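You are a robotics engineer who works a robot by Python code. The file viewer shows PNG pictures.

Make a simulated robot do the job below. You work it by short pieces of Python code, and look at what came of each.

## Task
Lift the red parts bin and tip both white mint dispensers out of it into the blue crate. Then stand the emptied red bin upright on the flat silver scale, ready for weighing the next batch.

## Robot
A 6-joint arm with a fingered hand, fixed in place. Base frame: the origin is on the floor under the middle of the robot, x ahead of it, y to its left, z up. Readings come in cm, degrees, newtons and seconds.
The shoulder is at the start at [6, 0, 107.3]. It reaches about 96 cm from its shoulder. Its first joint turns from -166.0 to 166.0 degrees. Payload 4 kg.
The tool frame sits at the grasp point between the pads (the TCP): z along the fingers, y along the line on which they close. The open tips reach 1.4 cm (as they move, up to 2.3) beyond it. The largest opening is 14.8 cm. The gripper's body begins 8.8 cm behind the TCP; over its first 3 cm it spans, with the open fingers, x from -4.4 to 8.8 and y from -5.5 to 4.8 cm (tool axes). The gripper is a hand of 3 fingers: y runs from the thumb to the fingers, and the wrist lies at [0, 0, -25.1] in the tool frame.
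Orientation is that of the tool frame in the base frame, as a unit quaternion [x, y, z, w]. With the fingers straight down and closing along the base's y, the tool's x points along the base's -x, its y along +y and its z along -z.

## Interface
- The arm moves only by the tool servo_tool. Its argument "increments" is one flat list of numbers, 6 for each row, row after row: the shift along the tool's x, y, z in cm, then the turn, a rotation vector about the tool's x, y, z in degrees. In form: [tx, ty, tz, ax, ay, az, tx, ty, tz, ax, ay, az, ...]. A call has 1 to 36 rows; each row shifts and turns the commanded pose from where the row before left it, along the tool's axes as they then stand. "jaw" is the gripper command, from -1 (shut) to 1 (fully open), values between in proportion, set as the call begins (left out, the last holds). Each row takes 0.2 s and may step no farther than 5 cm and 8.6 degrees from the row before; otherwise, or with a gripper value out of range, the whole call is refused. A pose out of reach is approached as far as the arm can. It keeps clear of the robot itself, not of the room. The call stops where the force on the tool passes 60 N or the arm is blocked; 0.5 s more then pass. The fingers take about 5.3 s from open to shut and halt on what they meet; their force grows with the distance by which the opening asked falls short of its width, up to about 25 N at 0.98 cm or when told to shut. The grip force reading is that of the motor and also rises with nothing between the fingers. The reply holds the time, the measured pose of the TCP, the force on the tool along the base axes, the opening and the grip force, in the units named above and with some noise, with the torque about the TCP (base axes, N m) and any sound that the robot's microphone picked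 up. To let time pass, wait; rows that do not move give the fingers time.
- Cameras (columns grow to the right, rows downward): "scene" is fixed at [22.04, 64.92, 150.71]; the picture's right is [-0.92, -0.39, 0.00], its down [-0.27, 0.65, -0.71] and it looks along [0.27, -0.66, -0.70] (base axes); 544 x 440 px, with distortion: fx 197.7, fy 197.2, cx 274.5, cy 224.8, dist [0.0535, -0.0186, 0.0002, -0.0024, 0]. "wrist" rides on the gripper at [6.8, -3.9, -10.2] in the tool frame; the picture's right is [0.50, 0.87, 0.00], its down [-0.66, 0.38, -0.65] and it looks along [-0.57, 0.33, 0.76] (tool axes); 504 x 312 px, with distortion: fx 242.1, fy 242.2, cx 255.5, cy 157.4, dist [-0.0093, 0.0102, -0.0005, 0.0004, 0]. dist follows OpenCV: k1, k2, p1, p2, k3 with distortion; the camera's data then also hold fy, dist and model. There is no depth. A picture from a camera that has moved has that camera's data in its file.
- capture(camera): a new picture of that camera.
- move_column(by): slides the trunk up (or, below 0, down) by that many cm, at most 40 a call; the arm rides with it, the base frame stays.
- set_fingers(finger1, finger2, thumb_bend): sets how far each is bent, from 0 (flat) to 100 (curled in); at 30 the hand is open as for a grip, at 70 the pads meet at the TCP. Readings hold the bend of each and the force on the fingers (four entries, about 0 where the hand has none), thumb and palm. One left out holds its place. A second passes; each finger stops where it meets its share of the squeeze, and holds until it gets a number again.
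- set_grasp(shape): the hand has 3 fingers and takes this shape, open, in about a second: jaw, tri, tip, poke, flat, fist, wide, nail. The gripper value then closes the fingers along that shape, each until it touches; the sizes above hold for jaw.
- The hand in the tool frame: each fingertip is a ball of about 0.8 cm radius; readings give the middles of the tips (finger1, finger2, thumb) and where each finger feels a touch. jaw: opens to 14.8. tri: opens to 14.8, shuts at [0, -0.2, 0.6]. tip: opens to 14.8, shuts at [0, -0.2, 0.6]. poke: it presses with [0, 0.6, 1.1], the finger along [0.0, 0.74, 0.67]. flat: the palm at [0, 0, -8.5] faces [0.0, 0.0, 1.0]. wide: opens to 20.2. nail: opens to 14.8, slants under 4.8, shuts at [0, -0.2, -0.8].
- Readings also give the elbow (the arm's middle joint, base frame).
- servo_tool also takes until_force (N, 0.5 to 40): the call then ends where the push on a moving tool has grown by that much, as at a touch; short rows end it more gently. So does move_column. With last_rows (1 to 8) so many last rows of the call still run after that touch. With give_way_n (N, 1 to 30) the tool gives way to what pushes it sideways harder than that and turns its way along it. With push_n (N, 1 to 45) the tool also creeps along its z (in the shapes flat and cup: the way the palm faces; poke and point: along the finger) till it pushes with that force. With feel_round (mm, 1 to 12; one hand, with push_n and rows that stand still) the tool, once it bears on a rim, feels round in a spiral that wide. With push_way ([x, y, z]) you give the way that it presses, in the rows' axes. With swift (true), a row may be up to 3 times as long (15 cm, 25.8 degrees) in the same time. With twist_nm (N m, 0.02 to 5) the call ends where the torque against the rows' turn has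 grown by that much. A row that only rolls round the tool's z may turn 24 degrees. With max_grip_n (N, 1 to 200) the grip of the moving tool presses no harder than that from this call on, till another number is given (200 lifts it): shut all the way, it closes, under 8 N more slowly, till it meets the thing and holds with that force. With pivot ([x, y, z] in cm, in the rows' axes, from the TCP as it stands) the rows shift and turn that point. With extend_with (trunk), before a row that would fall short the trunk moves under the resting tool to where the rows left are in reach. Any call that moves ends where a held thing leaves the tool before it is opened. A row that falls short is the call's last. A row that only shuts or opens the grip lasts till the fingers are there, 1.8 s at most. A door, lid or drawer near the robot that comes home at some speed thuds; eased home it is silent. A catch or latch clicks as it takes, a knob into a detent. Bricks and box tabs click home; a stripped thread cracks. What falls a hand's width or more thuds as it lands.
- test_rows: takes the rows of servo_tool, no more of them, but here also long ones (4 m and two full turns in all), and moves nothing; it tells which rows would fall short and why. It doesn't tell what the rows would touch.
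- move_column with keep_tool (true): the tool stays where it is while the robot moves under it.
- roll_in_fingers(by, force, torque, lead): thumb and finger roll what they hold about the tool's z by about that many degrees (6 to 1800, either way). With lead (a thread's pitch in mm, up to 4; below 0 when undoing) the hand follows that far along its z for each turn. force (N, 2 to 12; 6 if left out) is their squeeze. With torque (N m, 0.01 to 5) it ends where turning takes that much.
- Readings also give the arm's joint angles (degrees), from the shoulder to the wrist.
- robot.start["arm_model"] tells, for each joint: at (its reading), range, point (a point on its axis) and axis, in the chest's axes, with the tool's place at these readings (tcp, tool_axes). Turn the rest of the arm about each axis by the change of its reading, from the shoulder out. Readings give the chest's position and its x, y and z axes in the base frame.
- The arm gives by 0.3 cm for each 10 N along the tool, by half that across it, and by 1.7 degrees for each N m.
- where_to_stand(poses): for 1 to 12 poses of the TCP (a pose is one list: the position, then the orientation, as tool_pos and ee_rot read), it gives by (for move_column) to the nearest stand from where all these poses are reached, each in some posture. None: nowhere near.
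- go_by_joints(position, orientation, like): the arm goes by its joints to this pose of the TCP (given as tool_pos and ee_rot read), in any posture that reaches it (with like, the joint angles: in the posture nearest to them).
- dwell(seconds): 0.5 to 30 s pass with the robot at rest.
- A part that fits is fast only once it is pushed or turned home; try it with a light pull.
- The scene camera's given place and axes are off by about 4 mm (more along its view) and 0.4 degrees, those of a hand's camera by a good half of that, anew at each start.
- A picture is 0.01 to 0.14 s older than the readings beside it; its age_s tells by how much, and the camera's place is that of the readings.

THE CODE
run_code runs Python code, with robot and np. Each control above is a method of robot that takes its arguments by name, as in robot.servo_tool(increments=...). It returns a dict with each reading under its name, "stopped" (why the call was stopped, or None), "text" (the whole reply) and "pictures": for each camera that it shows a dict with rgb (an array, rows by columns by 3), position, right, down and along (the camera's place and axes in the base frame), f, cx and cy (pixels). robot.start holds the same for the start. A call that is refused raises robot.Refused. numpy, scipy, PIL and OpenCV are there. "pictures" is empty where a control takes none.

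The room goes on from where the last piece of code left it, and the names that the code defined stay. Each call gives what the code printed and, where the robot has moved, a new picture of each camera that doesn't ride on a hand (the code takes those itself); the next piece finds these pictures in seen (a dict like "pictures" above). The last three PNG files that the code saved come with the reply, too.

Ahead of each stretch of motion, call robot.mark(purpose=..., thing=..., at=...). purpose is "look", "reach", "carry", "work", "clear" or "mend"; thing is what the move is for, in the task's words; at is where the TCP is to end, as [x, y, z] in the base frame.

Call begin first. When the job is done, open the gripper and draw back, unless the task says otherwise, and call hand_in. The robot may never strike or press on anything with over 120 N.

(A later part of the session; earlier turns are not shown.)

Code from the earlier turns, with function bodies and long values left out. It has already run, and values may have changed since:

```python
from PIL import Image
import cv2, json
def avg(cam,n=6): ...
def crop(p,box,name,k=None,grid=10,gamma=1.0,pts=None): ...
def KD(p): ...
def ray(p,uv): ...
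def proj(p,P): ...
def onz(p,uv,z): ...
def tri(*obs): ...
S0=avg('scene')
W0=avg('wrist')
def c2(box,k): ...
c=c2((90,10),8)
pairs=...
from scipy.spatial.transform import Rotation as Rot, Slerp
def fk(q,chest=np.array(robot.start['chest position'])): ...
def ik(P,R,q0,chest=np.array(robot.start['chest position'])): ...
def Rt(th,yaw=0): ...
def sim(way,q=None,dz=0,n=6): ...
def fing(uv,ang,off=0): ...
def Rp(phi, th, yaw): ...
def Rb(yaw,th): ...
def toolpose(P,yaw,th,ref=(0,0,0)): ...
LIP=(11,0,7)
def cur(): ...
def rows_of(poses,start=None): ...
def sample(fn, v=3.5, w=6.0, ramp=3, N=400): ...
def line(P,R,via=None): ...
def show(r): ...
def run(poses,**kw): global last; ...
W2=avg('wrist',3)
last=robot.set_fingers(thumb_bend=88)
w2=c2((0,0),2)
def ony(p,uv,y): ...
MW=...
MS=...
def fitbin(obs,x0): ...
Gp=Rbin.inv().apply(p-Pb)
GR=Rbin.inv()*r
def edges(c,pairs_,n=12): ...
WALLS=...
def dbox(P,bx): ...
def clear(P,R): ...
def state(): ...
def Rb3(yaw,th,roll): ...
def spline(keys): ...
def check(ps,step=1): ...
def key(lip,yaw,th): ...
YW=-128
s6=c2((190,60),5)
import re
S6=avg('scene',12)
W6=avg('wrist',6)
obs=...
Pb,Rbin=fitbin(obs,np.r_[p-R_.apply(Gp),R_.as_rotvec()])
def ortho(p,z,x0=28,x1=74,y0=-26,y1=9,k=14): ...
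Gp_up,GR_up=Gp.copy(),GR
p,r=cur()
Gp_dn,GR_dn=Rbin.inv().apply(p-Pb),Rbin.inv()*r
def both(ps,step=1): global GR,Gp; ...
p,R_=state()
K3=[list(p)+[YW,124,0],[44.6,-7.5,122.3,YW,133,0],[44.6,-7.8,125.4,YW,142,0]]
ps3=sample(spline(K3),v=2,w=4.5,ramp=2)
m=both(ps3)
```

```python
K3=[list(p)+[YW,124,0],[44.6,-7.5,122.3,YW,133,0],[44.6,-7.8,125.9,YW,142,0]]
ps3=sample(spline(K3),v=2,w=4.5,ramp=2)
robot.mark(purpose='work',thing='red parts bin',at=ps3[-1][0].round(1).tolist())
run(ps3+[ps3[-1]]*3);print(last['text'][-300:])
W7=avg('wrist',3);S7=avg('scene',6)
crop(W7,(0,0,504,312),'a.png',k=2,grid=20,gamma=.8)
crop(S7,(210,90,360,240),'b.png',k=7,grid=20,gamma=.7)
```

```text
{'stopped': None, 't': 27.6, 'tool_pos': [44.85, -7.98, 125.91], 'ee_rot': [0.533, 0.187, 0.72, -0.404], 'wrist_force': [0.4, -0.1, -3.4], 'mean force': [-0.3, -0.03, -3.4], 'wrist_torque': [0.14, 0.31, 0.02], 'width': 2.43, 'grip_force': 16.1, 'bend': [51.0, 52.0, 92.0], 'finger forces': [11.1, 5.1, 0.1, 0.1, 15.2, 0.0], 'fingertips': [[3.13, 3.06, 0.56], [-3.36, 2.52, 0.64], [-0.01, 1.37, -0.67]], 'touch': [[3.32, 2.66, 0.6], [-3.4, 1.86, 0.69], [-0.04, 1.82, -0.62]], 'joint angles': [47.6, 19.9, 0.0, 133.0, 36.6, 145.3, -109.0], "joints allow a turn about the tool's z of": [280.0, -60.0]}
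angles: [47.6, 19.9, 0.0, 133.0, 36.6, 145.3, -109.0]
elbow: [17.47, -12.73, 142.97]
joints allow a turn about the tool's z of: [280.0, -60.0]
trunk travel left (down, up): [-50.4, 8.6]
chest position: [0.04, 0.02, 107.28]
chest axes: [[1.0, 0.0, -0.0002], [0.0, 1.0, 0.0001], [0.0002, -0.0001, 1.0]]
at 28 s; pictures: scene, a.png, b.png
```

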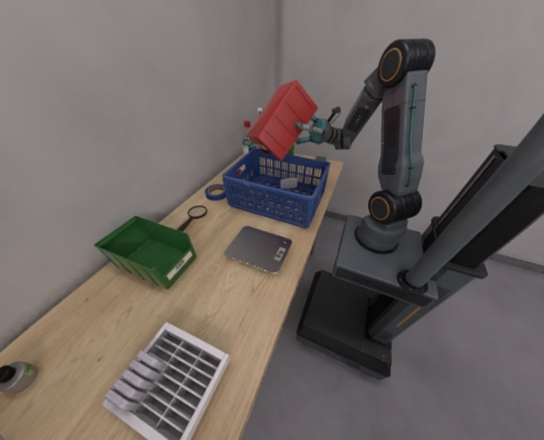

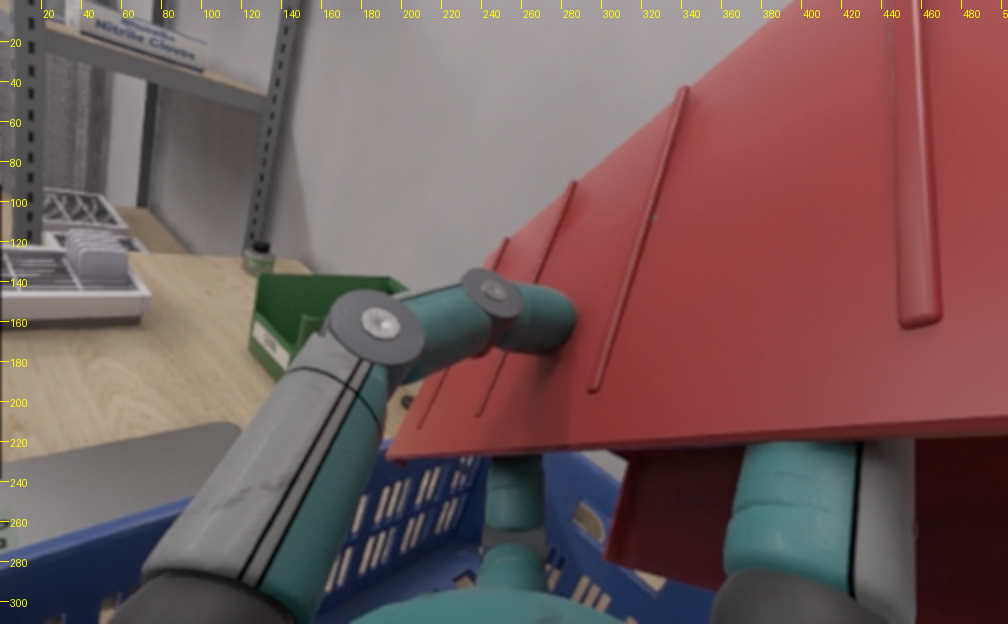

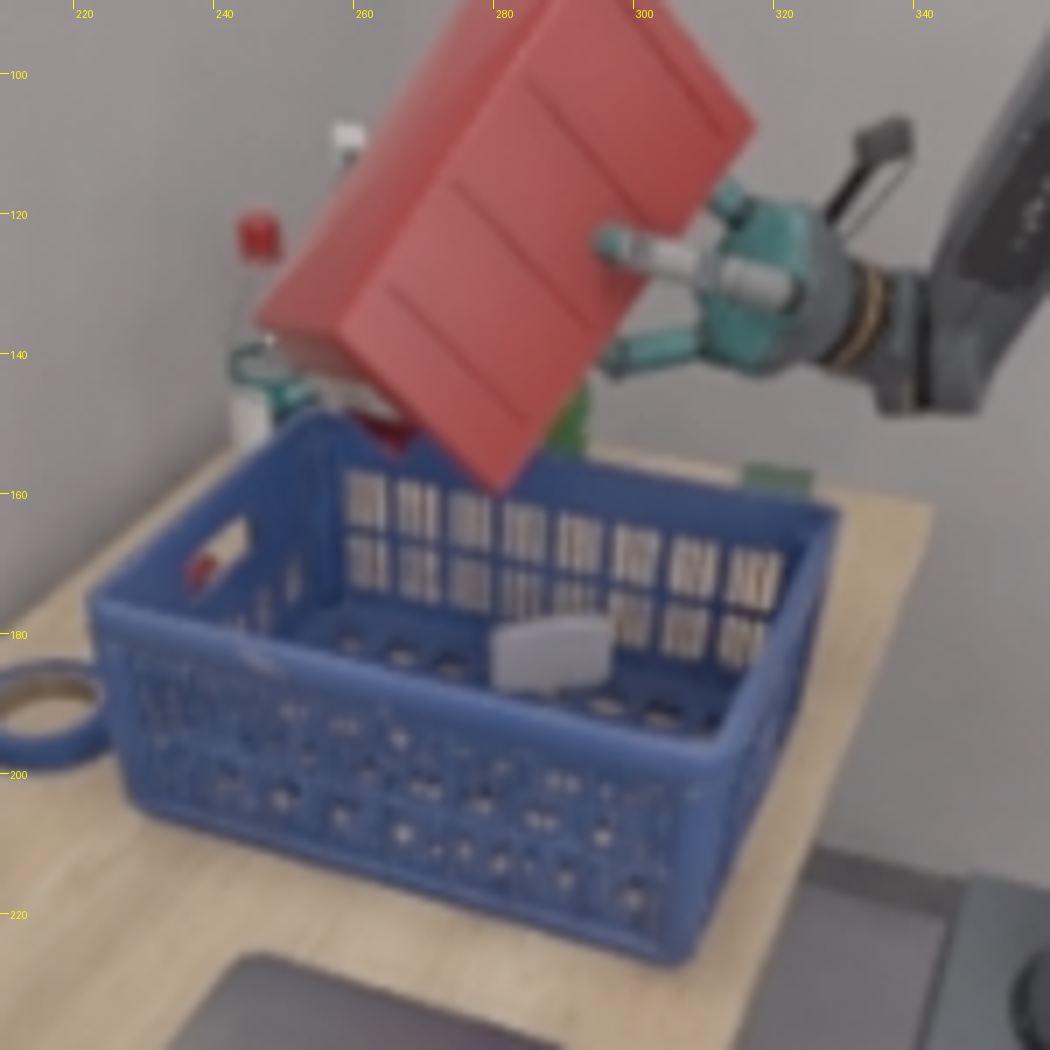

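```python
print(last['text'])
S7=avg('scene',16)
p,r=cur();Rbn=r*GR_dn.inv();pb=p-Rbn.apply(Gp_dn)
crop(S7,(240,125,295,170),'a.png',k=20,grid=5,gamma=.6,pts=[pb+Rbn.apply(v) for v in[(11.3,7,0),(11.3,7,7),(11.3,-7,7),(11.3,7,12),(11.3,-7,12),(11.3,-7,0)]])
last=robot.dwell(seconds=1.5);show(last)
S8=avg('scene',12)
Image.fromarray(np.hstack([ortho(S6,91.6),ortho(S7,91.6),ortho(S8,91.6)])).save('b.png')
```

```text
t: 27.6
tool_pos: [44.85, -7.98, 125.91]
ee_rot: [0.533, 0.187, 0.72, -0.404]
wrist_force: [0.4, -0.1, -3.4]
mean force: [-0.3, -0.03, -3.4]
wrist_torque: [0.14, 0.31, 0.02]
width: 2.43
grip_force: 16.1
shape: fingers
bend: [51.0, 52.0, 92.0]
finger forces: [11.1, 5.1, 0.1, 0.1, 15.2, 0.0]
fingertips: [[3.13, 3.06, 0.56], [-3.36, 2.52, 0.64], [-0.01, 1.37, -0.67]]
touch: [[3.32, 2.66, 0.6], [-3.4, 1.86, 0.69], [-0.04, 1.82, -0.62]]
joint angles: [47.6, 19.9, 0.0, 133.0, 36.6, 145.3, -109.0]
elbow: [17.47, -12.73, 142.97]
joints allow a turn about the tool's z of: [280.0, -60.0]
trunk travel left (down, up): [-50.4, 8.6]
chest position: [0.04, 0.02, 107.28]
chest axes: [[1.0, 0.0, -0.0002], [0.0, 1.0, 0.0001], [0.0002, -0.0001, 1.0]]
{'stopped': None, 't': 29.1, 'tool_pos': [44.85, -7.98, 125.9], 'ee_rot': [0.533, 0.187, 0.72, -0.404], 'wrist_force': [0.4, 0.2, -3.7], 'mean force': [0.14, 0.05, -3.44], 'wrist_torque': [0.14, 0.32, -0.01], 'width': 2.38, 'grip_force': 15.9, 'bend': [51.0, 52.0, 92.0], 'finger forces': [11.5, 5.2, 0.1, 0.1, 15.7, 0.0], 'fingertips': [[3.22, 3.21, 0.52], [-3.36, 2.52, 0.64], [-0.01, 1.37, -0.67]], 'touch': [[3.36, 2.68, 0.6], [-3.41, 1.94, 0.72], [-0.06, 1.84, -0.79]], 'joint angles': [47.6, 19.9, 0.0, 133.0, 36.6, 145.3, -109.0]}
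at 29 s; pictures: scene, a.png, b.png
```

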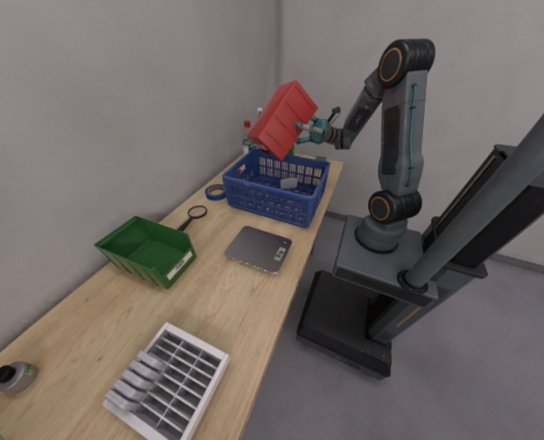

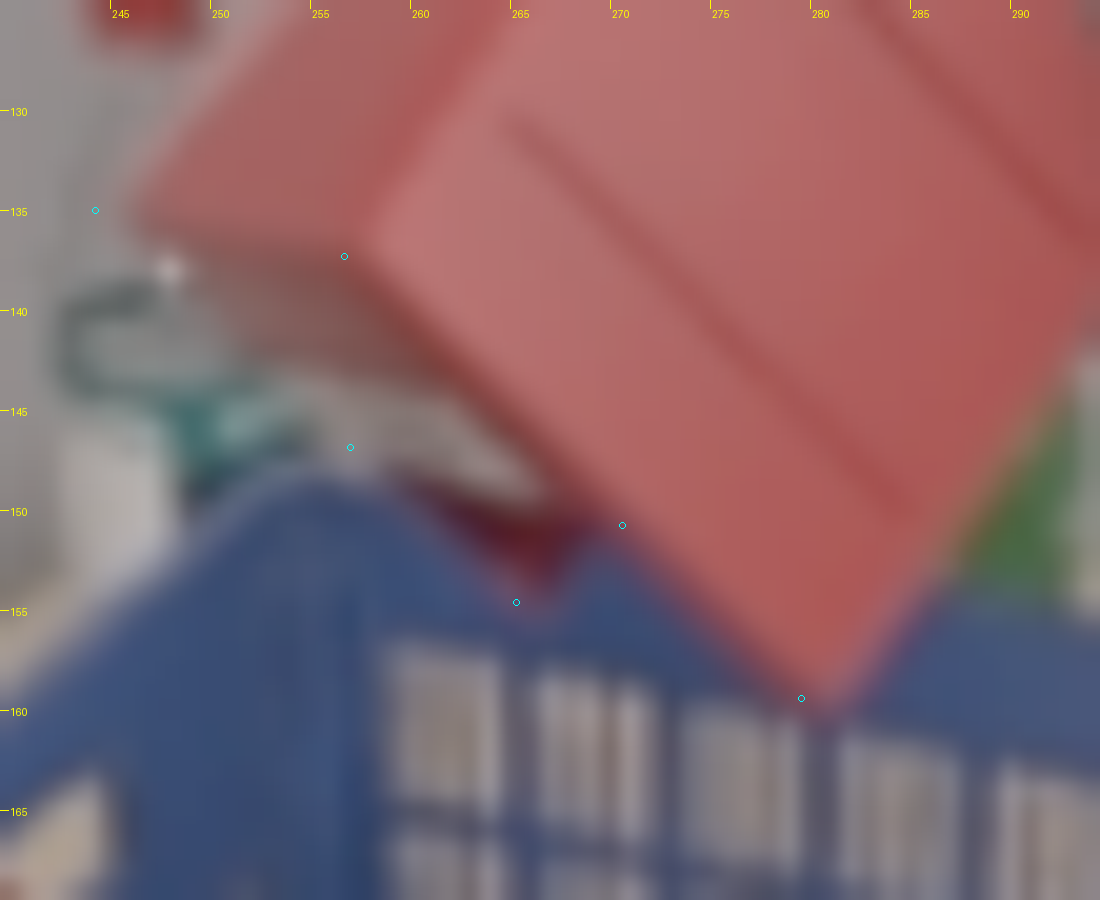

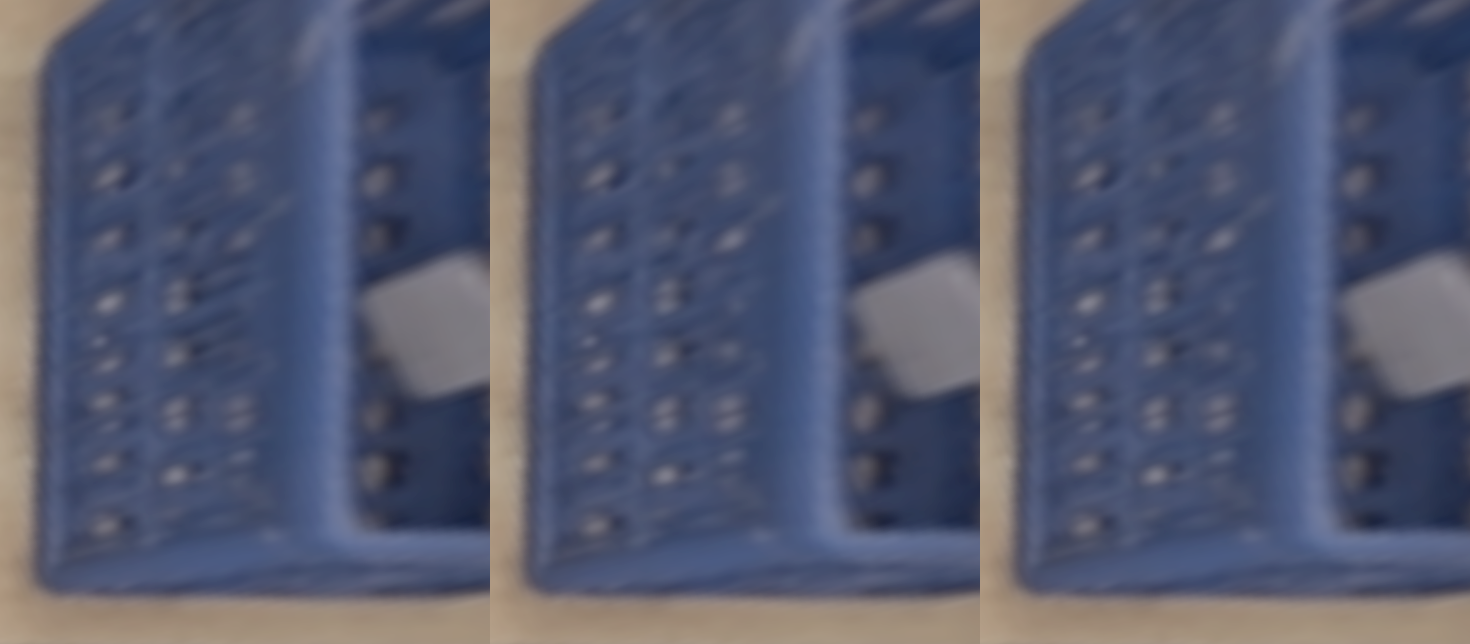

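```python
def wcam(P,R):
    c=dict(W6);p6=np.array([44.78,-7.05,119.14]);r6=Rot.from_quat([0.645,0.232,0.636,-0.354]);D_=R*r6.inv()
    c['position']=P+D_.apply(W6['position']-p6)
    for k in('right','down','along'):c[k]=D_.apply(W6[k])
    return c
mask=np.zeros((312,504),np.uint8)
for poly in([(0,0),(660,0),(470,265),(380,290),(325,325),(140,580),(110,624),(0,624)],[(385,460),(490,460),(478,590),(360,624),(310,624)],[(555,460),(620,460),(605,555),(720,590),(712,624),(640,624),(555,592)]):
    cv2.fillPoly(mask,[(np.array(poly)/2).astype(np.int32)],255)
p,R_=state()
K4=[list(p)+[YW,142,0],[46,-5,124,YW+2,100,0],[46,0,123.5,YW+10,55,0],[43,10,122,-102,15,0],[39.5,21,119,-92,0,0]]
ps4=sample(spline(K4),v=3.5,w=6.5);both(ps4,3)
ims=[]
for i in range(3,len(ps4),2):
    c_=wcam(*ps4[i]);c_['rgb']=np.dstack([mask]*3);o=ortho(c_,92,k=7)
    cv2.rectangle(o,((9+6)*7,(74-54)*7),((9+22)*7,(74-35)*7),(255,0,0),1);cv2.putText(o,str(i),(5,20),0,.7,(0,200,0),2);ims.append(o)
ims=ims[:10]
Image.fromarray(np.vstack([np.hstack(ims[:5]),np.hstack(ims[5:10])])).save('a.png')
for nm,P,q,G_,GR_,tau in[('up',[42.5,37.5,110.09],[-0.005,0.965,0,0.262],Gp_up,GR_up,(-.29,-.03)),('38',0,[0.929,0.363,0.069,-0.007],Gp_up,GR_up,(.17,.32)),('124',0,[0.645,0.232,0.636,-0.354],Gp_dn,GR_dn,(.11,.29)),('142',0,[0.533,0.187,0.72,-0.404],Gp_dn,GR_dn,(.14,.315))]:
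    Rr=Rot.from_quat(q)*GR_.inv();print(nm,np.cross(Rr.apply(np.array([-.5,0,4.2])-G_)/100,[0,0,-3.4]).round(3),tau)
```

```text
0 [ 44.9  -7.9 125.8] tilt 141 lip [ 58.  -6. 119.] [  48   19  133   38  143 -106] 0.0 bin 10.2(3) hand 3.1(1)
3 [ 45.5  -7.  124.9] tilt 125 lip [ 57.  -6. 115.] [ 48  12 129  45 121 -83] 0.0 bin 9.5(1) hand 8.8(1)
6 [ 46.   -5.5 124.1] tilt 106 lip [ 55.  -8. 113.] [ 45   5 122  43 103 -61] 0.0 bin 7.3(1) hand 15.5(2)
9 [ 46.   -3.9 123.8] tilt 87 lip [ 53.  -9. 112.] [ 37   0 114  32  91 -39] 0.0 bin 5.1(0) hand 16.7(2)
12 [ 46.   -1.9 123.7] tilt 69 lip [ 51. -10. 112.] [ 25  -2 104  14  87 -19] 0.0 bin 5.5(0) hand 18.5(2)
15 [ 45.9   0.7 123.4] tilt 50 lip [ 50. -10. 114.] [10  0 96 -8 90 -4] 0.0 bin 6.3(0) hand 18.9(0)
18 [ 44.9   4.3 122.9] tilt 33 lip [ 50.  -8. 116.] [ -6   3  90 -30  99   5] 0.0 bin 6.2(0) hand 18.3(0)
21 [ 43.1   9.8 122. ] tilt 16 lip [ 49.  -3. 118.] [-24   8  88 -50 110  10] 0.0 bin 5.7(0) hand 17.8(0)
24 [ 40.3  18.5 119.7] tilt 3 lip [ 48.   6. 119.] [-42  15  86 -62 120  14] 0.0 bin 4.7(0) hand 19.4(0)
code15:40: RuntimeWarning: invalid value encountered in arccos
  if i%step==0 or i==len(ps)-1: print(i,P.round(1),'tilt %.0f'%np.degrees(np.arccos(Rb_.as_matrix()[2,2])),'lip',(P+Rb_.apply(np.array(LIP)-Gp)).round(0),q[[0,1,3,4,5,6]].round().astype(int),'%.1f'%e,clear(P,R))
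26 [ 39.5  21.  119. ] tilt nan lip [ 48.   9. 119.] [-46  18  84 -65 123  15] 0.0 bin 4.7(0) hand 20.3(0)
0 [ 44.9  -7.9 125.8] tilt 135 lip [ 56.  -5. 116.] [  48   19  133   38  143 -106] 0.0 bin 9.8(1) hand 3.1(1)
3 [ 45.5  -7.  124.9] tilt 121 lip [ 55.  -7. 114.] [ 48  12 129  45 121 -83] 0.0 bin 7.8(1) hand 8.8(1)
6 [ 46.   -5.5 124.1] tilt 102 lip [ 53.  -8. 111.] [ 45   5 122  43 103 -61] 0.0 bin 5.7(1) hand 15.5(2)
9 [ 46.   -3.9 123.8] tilt 84 lip [ 51. -10. 111.] [ 37   0 114  32  91 -39] 0.0 bin 4.6(1) hand 16.7(2)
12 [ 46.   -1.9 123.7] tilt 66 lip [ 49. -11. 112.] [ 25  -2 104  14  87 -19] 0.0 bin 6.2(0) hand 18.5(2)
15 [ 45.9   0.7 123.4] tilt 48 lip [ 48. -11. 115.] [10  0 96 -8 90 -4] 0.0 bin 7.1(0) hand 18.9(0)
18 [ 44.9   4.3 122.9] tilt 32 lip [ 48.  -9. 117.] [ -6   3  90 -30  99   5] 0.0 bin 6.9(0) hand 18.3(0)
21 [ 43.1   9.8 122. ] tilt 18 lip [ 47.  -4. 120.] [-24   8  88 -50 110  10] 0.0 bin 6.2(0) hand 17.8(0)
24 [ 40.3  18.5 119.7] tilt 14 lip [ 46.   5. 121.] [-42  15  86 -62 120  14] 0.0 bin 5.2(0) hand 19.4(0)
26 [ 39.5  21.  119. ] tilt 14 lip [ 46.   8. 121.] [-46  18  84 -65 123  15] 0.0 bin 5.3(0) hand 20.3(0)
up [-0.275 -0.019 -0.   ] (-0.29, -0.03)
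38 [0.136 0.265 0.   ] (0.17, 0.32)
124 [0.144 0.292 0.   ] (0.11, 0.29)
142 [0.143 0.293 0.   ] (0.14, 0.315)
at 29 s; pictures: a.png
```

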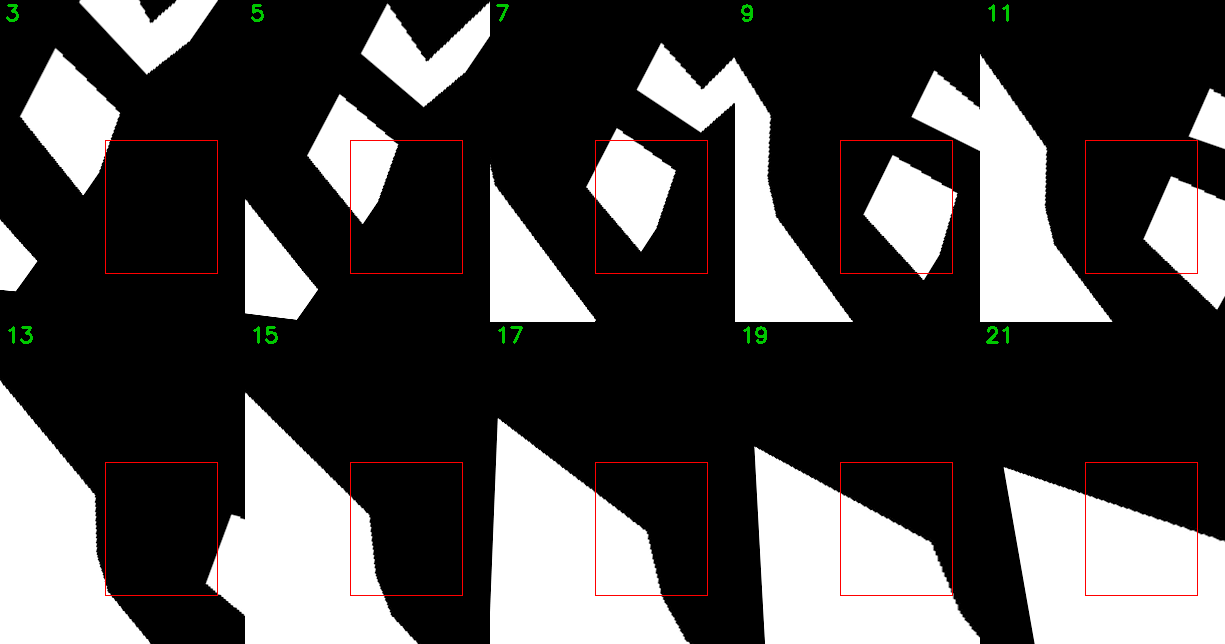

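```python
p,R_=state()
K4=[list(p)+[YW,142,0],[46,-4.5,123.8,YW+2,89,0]]
ps4=sample(spline(K4),v=3.5,w=6.5)
robot.mark(purpose='carry',thing='red parts bin',at=ps4[-1][0].round(1).tolist())
run(ps4)
W9=avg('wrist',4);S9=avg('scene',4)
crop(W9,(0,0,504,312),'a.png',k=2,grid=20,gamma=.8)
crop(W9,(140,200,380,312),'b.png',k=5,grid=20,gamma=.7)
```

```text
{'stopped': None, 't': 31.8, 'tool_pos': [45.84, -4.48, 123.76], 'ee_rot': [0.811, 0.321, 0.429, -0.234], 'wrist_force': [0.7, 0.7, -3.1], 'wrist_torque': [0.14, 0.3, -0.02], 'width': 2.35, 'grip_force': 16.2, 'bend': [51.0, 51.0, 92.0], 'finger forces': [10.4, 5.4, 0.0, 0.0, 15.8, 0.1], 'fingertips': [[3.16, 2.93, 0.53], [-3.36, 2.52, 0.64], [-0.01, 1.37, -0.67]], 'touch': [[3.4, 2.35, 0.58], [-3.38, 2.01, 0.73], [0.0, 1.74, -0.71]], 'joint angles': [38.6, -0.4, 0.0, 115.1, 34.2, 91.1, -40.9], "joints allow a turn about the tool's z of": [210.0, -130.0]}
at 32 s; pictures: scene, a.png, b.png
```

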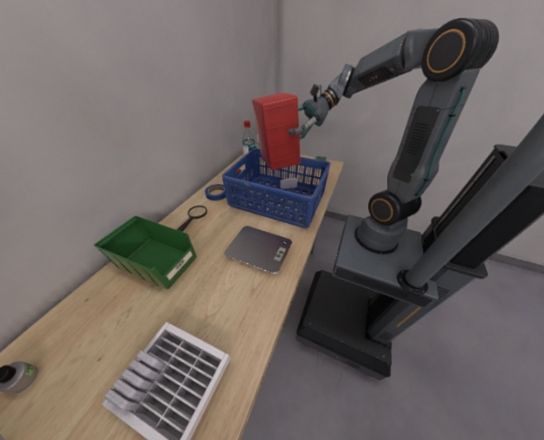

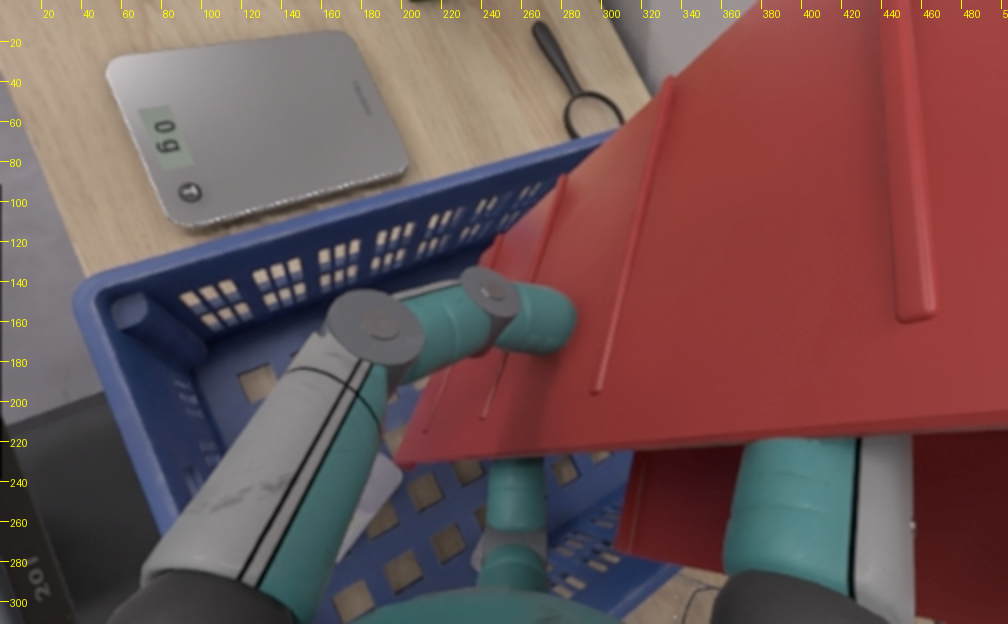

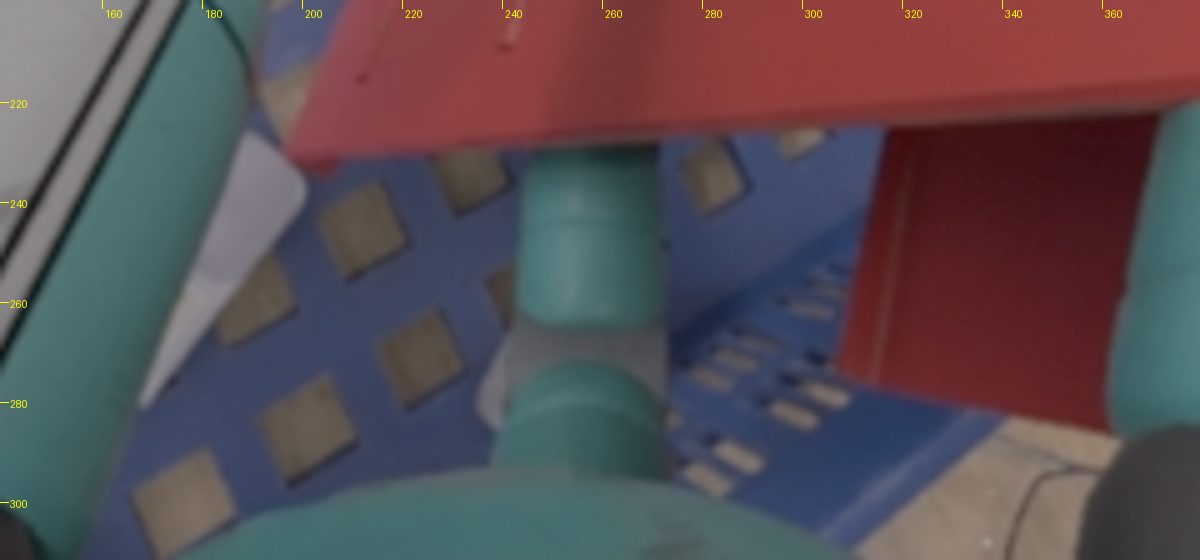

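```python
print('flat one',onz(W9,(200,237),92.6).round(1),onz(W9,(168,280),92.6).round(1),'other',onz(W9,(236,280),93).round(1))
print('button',tri((S0,pairs['button'][0]),(W0,pairs['button'][1]),(W9,w2(190,192))),tri((W0,pairs['button'][1]),(W9,w2(190,192))))
print('zero',tri((S0,pairs['zero'][0]),(W0,pairs['zero'][1]),(W9,w2(165,127))),tri((W0,pairs['zero'][1]),(W9,w2(165,127))))
print('logo',tri((W0,c(460,830)),(W9,w2(362,98)),(W2,w2(105,95))))
ims=[]
for P_ in(W0,W9,S9):
    o=ortho(P_,92.9,32,60,12,36,k=18).copy()
    for x in range(35,60,5): cv2.line(o,(0,(60-x)*18),(12,(60-x)*18),(255,255,0));cv2.putText(o,str(x),(14,(60-x)*18+4),0,.4,(255,255,0))
    for y in range(15,36,5): cv2.line(o,((36-y)*18,0),((36-y)*18,12),(255,255,0));cv2.putText(o,str(y),((36-y)*18-8,24),0,.4,(255,255,0))
    ims.append(o)
Image.fromarray(np.hstack(ims)).save('a.png')
```

```text
flat one [ 44.2 -10.5  92.6] [ 37.4 -14.   92.6] other [ 46.5 -19.4  93. ]
button (array([37.8 , 18.21, 92.51]), [0.37, 0.28, 0.24]) (array([38.03, 18.37, 92.09]), [0.03, 0.03])
zero (array([38.01, 24.6 , 92.27]), [0.41, 0.3, 0.22]) (array([38.26, 24.77, 91.95]), [0.08, 0.08])
logo (array([55.44, 24.03, 92.01]), [0.07, 0.08, 0.08])
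at 32 s; pictures: a.png
```

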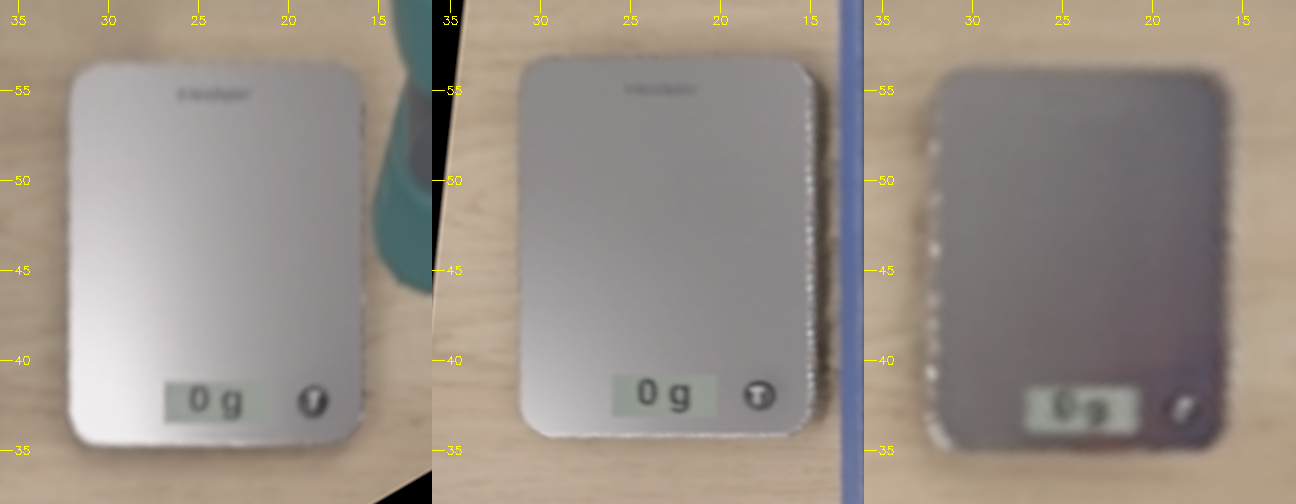

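```python
WALLS[6]=((35,15.5,91),(57.2,32.3,92.2));WALLS[4]=((28,-60,85),(90,90,91))
TB=np.array([47.8,23.8,92.1])
Pe,_=toolpose(TB+[0,0,4],-90,0)
p,R_=state()
K5=[list(p)+[YW+2,89,0],[46,0.5,123.4,YW+10,52,0],[43,11,122,-102,15,0],[40,22,117,-92,1,0],[Pe[0],Pe[1],108,-90,0,0],list(Pe)+[-90,0,0]]
ps5=sample(spline(K5),v=3.5,w=6.5);m=both(ps5,3);print(m,len(ps5));t=robot.test_rows(increments=rows_of(ps5))['text'];print(t)
if min(m)>2.4 and t.startswith('every'):
    robot.mark(purpose='carry',thing='red parts bin',at=(Pe-[0,0,4]).round(1).tolist())
    run(ps5)
    W10=avg('wrist',4);S10=avg('scene',6)
    crop(W10,(0,0,504,312),'a.png',k=2,grid=20,gamma=.8)
    crop(S10,(190,160,330,300),'b.png',k=8,grid=20,gamma=.7)
```

```text
0 [ 45.9  -4.4 123.8] tilt 88 lip [ 53.  -9. 112.] [ 38  -1 114  33  90 -39] 0.0 bin 5.5(0) hand 16.5(2)
3 [ 46.   -2.8 123.7] tilt 72 lip [ 51. -10. 112.] [ 28  -2 106  18  86 -22] 0.0 bin 5.8(0) hand 18.0(2)
6 [4.600e+01 1.000e-01 1.234e+02] tilt 54 lip [ 50. -10. 114.] [13  0 98 -3 88 -5] 0.0 bin 6.2(0) hand 19.0(0)
9 [ 45.3   3.8 123.1] tilt 36 lip [ 50.  -8. 116.] [ -3   3  91 -26  97   5] 0.0 bin 6.1(0) hand 18.4(0)
12 [ 43.6   9.1 122.3] tilt 19 lip [ 49.  -4. 118.] [-21   7  88 -46 108  10] 0.0 bin 5.5(0) hand 18.0(0)
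15 [ 41.2  17.8 119.8] tilt 5 lip [ 49.   5. 118.] [-40  15  85 -60 118  14] 0.0 bin 4.2(0) hand 18.9(0)
18 [ 39.4  24.  112.6] tilt 0 lip [ 48.  12. 112.] [-49  22  89 -57 110  26] 0.0 bin 4.5(0) hand 17.5(0)
21 [ 39.2  24.7 104.4] tilt 0 lip [ 48.  13. 104.] [-50  27  97 -51  94  38] 0.0 bin 4.7(6) hand 12.0(6)
22 [ 39.2  24.7 103.6] tilt 0 lip [ 48.  13. 103.] [-50  28  98 -50  93  40] 0.0 bin 3.9(6) hand 11.2(6)
0 [ 45.9  -4.4 123.8] tilt 84 lip [ 50. -10. 111.] [ 38  -1 114  33  90 -39] 0.0 bin 4.1(1) hand 16.5(2)
3 [ 46.   -2.8 123.7] tilt 69 lip [ 49. -11. 112.] [ 28  -2 106  18  86 -22] 0.0 bin 5.9(1) hand 18.0(2)
6 [4.600e+01 1.000e-01 1.234e+02] tilt 52 lip [ 48. -11. 114.] [13  0 98 -3 88 -5] 0.0 bin 7.0(0) hand 19.0(0)
9 [ 45.3   3.8 123.1] tilt 35 lip [ 48.  -9. 117.] [ -3   3  91 -26  97   5] 0.0 bin 6.8(0) hand 18.4(0)
12 [ 43.6   9.1 122.3] tilt 21 lip [ 47.  -5. 120.] [-21   7  88 -46 108  10] 0.0 bin 6.1(0) hand 18.0(0)
15 [ 41.2  17.8 119.8] tilt 14 lip [ 47.   4. 120.] [-40  15  85 -60 118  14] 0.0 bin 4.8(0) hand 18.9(0)
18 [ 39.4  24.  112.6] tilt 14 lip [ 46.  11. 114.] [-49  22  89 -57 110  26] 0.0 bin 3.2(0) hand 17.5(0)
21 [ 39.2  24.7 104.4] tilt 14 lip [ 46.  12. 106.] [-50  27  97 -51  94  38] 0.0 bin 3.2(0) hand 12.0(6)
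22 [ 39.2  24.7 103.6] tilt 14 lip [ 46.  12. 105.] [-50  28  98 -50  93  40] 0.0 bin 3.2(0) hand 11.2(6)
[3.3, 3.1] 23
every row is in reach
fingertips at the last pose, as now bent (base frame): [[42.5, 26.9, 101.9], [41.1, 21.3, 105.1], [40.4, 25.0, 104.4]]
{'stopped': None, 't': 37.3, 'tool_pos': [39.2, 24.9, 103.66], 'ee_rot': [0.728, 0.633, -0.153, 0.215], 'wrist_force': [-0.6, -0.9, -3.0], 'wrist_torque': [0.08, 0.33, 0.01], 'width': 2.27, 'grip_force': 14.9, 'bend': [52.0, 51.0, 92.0], 'finger forces': [6.1, 9.0, 0.0, 0.0, 15.3, 0.0], 'fingertips': [[3.4, 2.22, 0.61], [-3.29, 3.16, 0.59], [-0.01, 1.37, -0.67]], 'touch': [[4.19, 1.74, -6.74], [-3.4, 2.52, 0.59], [0.17, 1.76, -0.41]], 'joint angles': [-49.7, 27.7, 0.0, 97.6, -49.9, 93.2, 38.9], "joints allow a turn about the tool's z of": [130.0, -210.0]}
at 37 s; pictures: scene, a.png, b.png
```

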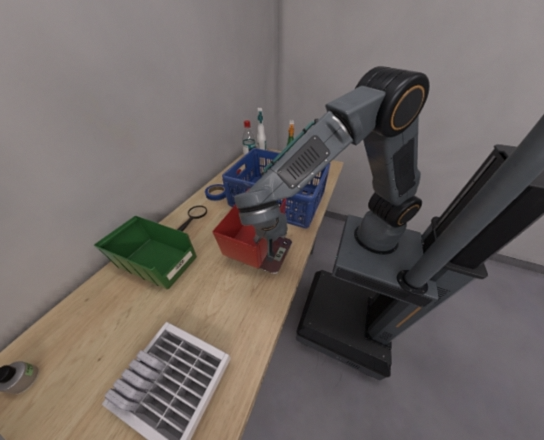

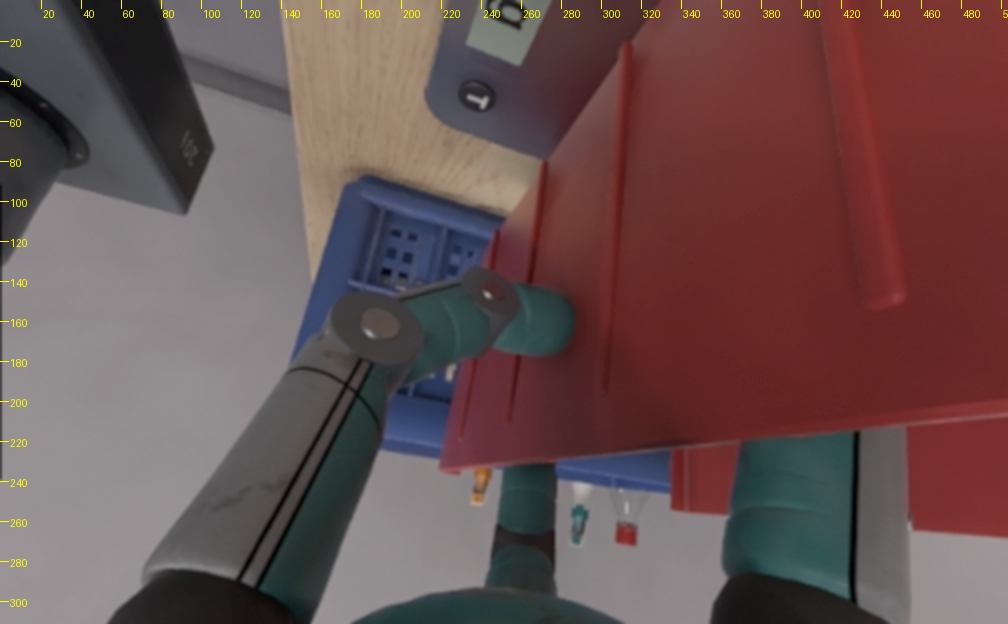

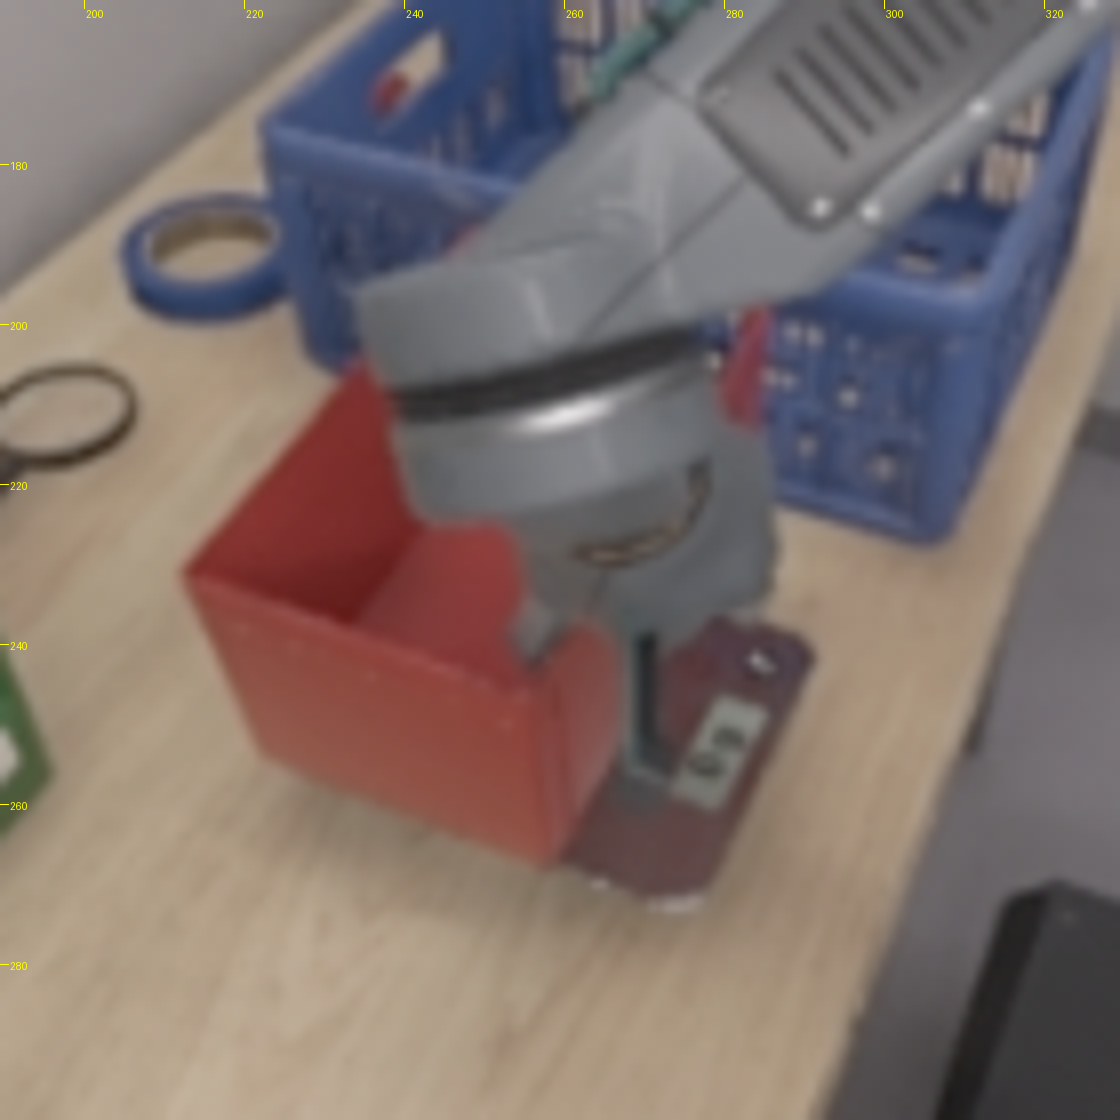

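```python
s10=c2((190,160),8)
obs=[(W10,m,w2(*q)) for m,q in zip(MW,[(627,42),(544,162),(497,230),(605,393),(510,421),(462,437),(440,467),(671,509),(902,300)])]
obs+=[(S10,m,s10(*q)) for m,q in [(MS[1],(183,573)),(MS[0],(540,692)),((-11.2,-7,0),(552,868)),((-11.2,7,0),(260,757))]]
p,R_=state();Pb,Rbin=fitbin(obs,np.r_[p-R_.apply(Gp),R_.as_rotvec()])
print(Pb,Rbin.as_euler('ZYX',degrees=True))
print('button',tri((W0,pairs['button'][1]),(W9,w2(190,192)),(W10,w2(477,97))))
```

```text
rms 1.4
[47.91181405 23.36950463 96.19764796] [-90.82431694  -2.58538825   0.28302943]
button (array([38.  , 18.36, 92.15]), [0.06, 0.03, 0.05])
at 37 s; pictures: none, as the robot has not moved
```

```python
Pb2,Rbin2=fitbin(obs[:9],np.r_[Pb,Rbin.as_rotvec()]);print(Pb2,Rbin2.as_euler('ZYX',degrees=True))
Pm=(Pb+Pb2)/2;Rm=Rot.concatenate([Rbin,Rbin2]).mean()
p,r=cur();Gp=Rm.inv().apply(p-Pm);GR=Rm.inv()*r
Pe,Re=toolpose(TB+[0,0,-0.5],-90,0);print(Pe)
Pa,_=toolpose(TB+[0,0,1.0],-90,0)
f=line(Pa,Re)
ps=[f(s) for s in np.linspace(0,1,8)[1:]]+[(Pa+(Pe-Pa)*s,Re) for s in (.22,.38,.5,.6,.7,.8,.9,1)]
robot.mark(purpose='carry',thing='red parts bin',at=(Pe+[0,0,.5]).round(1).tolist())
run(ps,until_force=3)
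W11=avg('wrist',4)
crop(W11,(0,0,504,312),'a.png',k=2,grid=20,gamma=.8)
```

```text
rms 0.54
[47.91959879 23.38783148 96.20123958] [-90.78522331  -2.57119491   0.31203962]
[39.10293288 24.86174094 99.16119159]
{'stopped': "stopped in row 12: the force on the tool changed by as much as was asked; the commanded pose now lies on the row's line, as far along as the tool got", 't': 40.1, 'tool_pos': [39.15, 24.8, 100.15], 'ee_rot': [0.727, 0.642, -0.137, 0.201], 'wrist_force': [0.0, -0.9, -2.5], 'wrist_torque': [0.11, 0.27, -0.01], 'width': 2.25, 'grip_force': 15.4, 'bend': [52.0, 51.0, 91.0], 'finger forces': [6.7, 8.8, 0.1, 0.0, 15.3, 0.0], 'fingertips': [[3.4, 2.22, 0.61], [-3.29, 3.16, 0.59], [-0.01, 1.37, -0.67]], 'touch': [[4.23, 1.71, -6.73], [-3.42, 2.57, 0.61], [0.22, 1.72, -0.41]], 'joint angles': [-49.0, 28.7, 0.0, 102.3, -45.8, 82.9, 43.8], "joints allow a turn about the tool's z of": [120.0, -210.0], 'stopped in row 12': "the force on the tool changed by as much as was asked; the commanded pose now lies on the row's line, as far along as the tool got"}
at 40 s; pictures: scene, a.png
```

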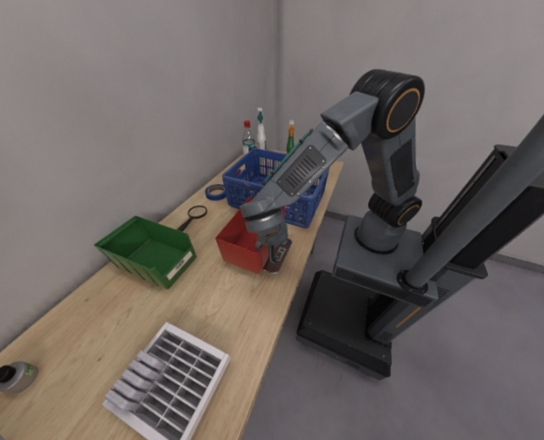

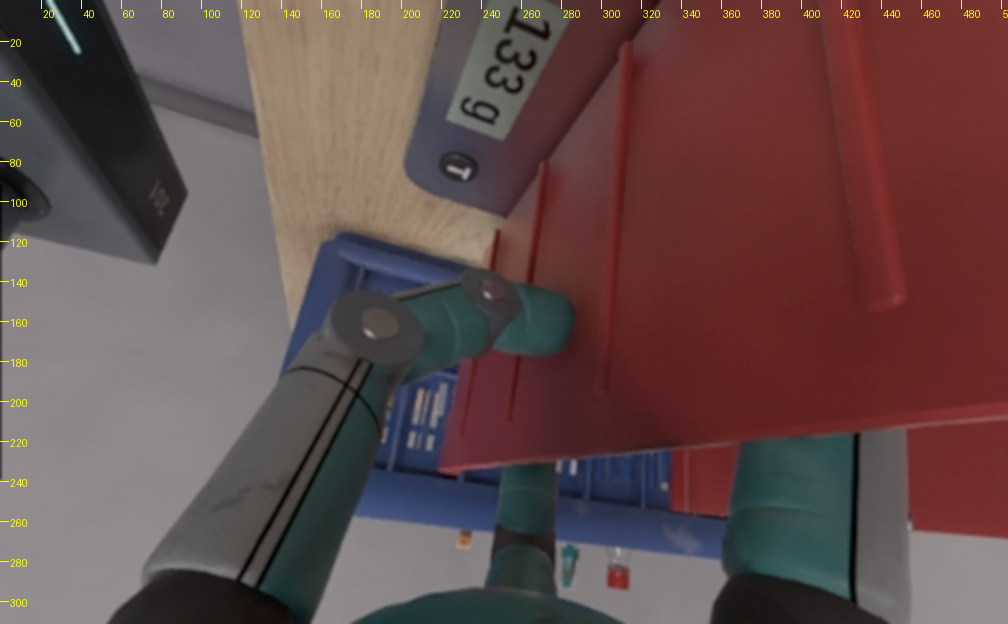

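```python
robot.mark(purpose='clear',thing='red parts bin',at=[34.0,32.0,124.0])
last=robot.set_fingers(finger1=38,finger2=33,thumb_bend=50);show(last)
W12=avg('wrist',4);S12=avg('scene',4)
crop(W12,(0,0,504,312),'a.png',k=2,grid=20,gamma=.8)
crop(S12,(190,160,330,300),'b.png',k=8,grid=20,gamma=.7)
```

```text
{'stopped': None, 't': 41.5, 'tool_pos': [39.19, 24.83, 100.14], 'ee_rot': [0.727, 0.641, -0.14, 0.202], 'wrist_force': [-0.4, -0.5, -0.4], 'mean force': [0.1, 0.23, -0.39], 'wrist_torque': [-0.02, 0.01, 0.01], 'width': 8.02, 'grip_force': 0.1, 'bend': [38.0, 33.0, 52.0], 'finger forces': [0.0, 0.0, 0.0, 0.0, 0.1, 0.1], 'fingertips': [[5.87, 3.38, 0.56], [-6.56, 3.82, 0.58], [-0.03, -4.16, 0.61]], 'joint angles': [-49.0, 29.0, 0.0, 101.9, -45.9, 83.6, 43.3]}
at 42 s; pictures: scene, a.png, b.png
```

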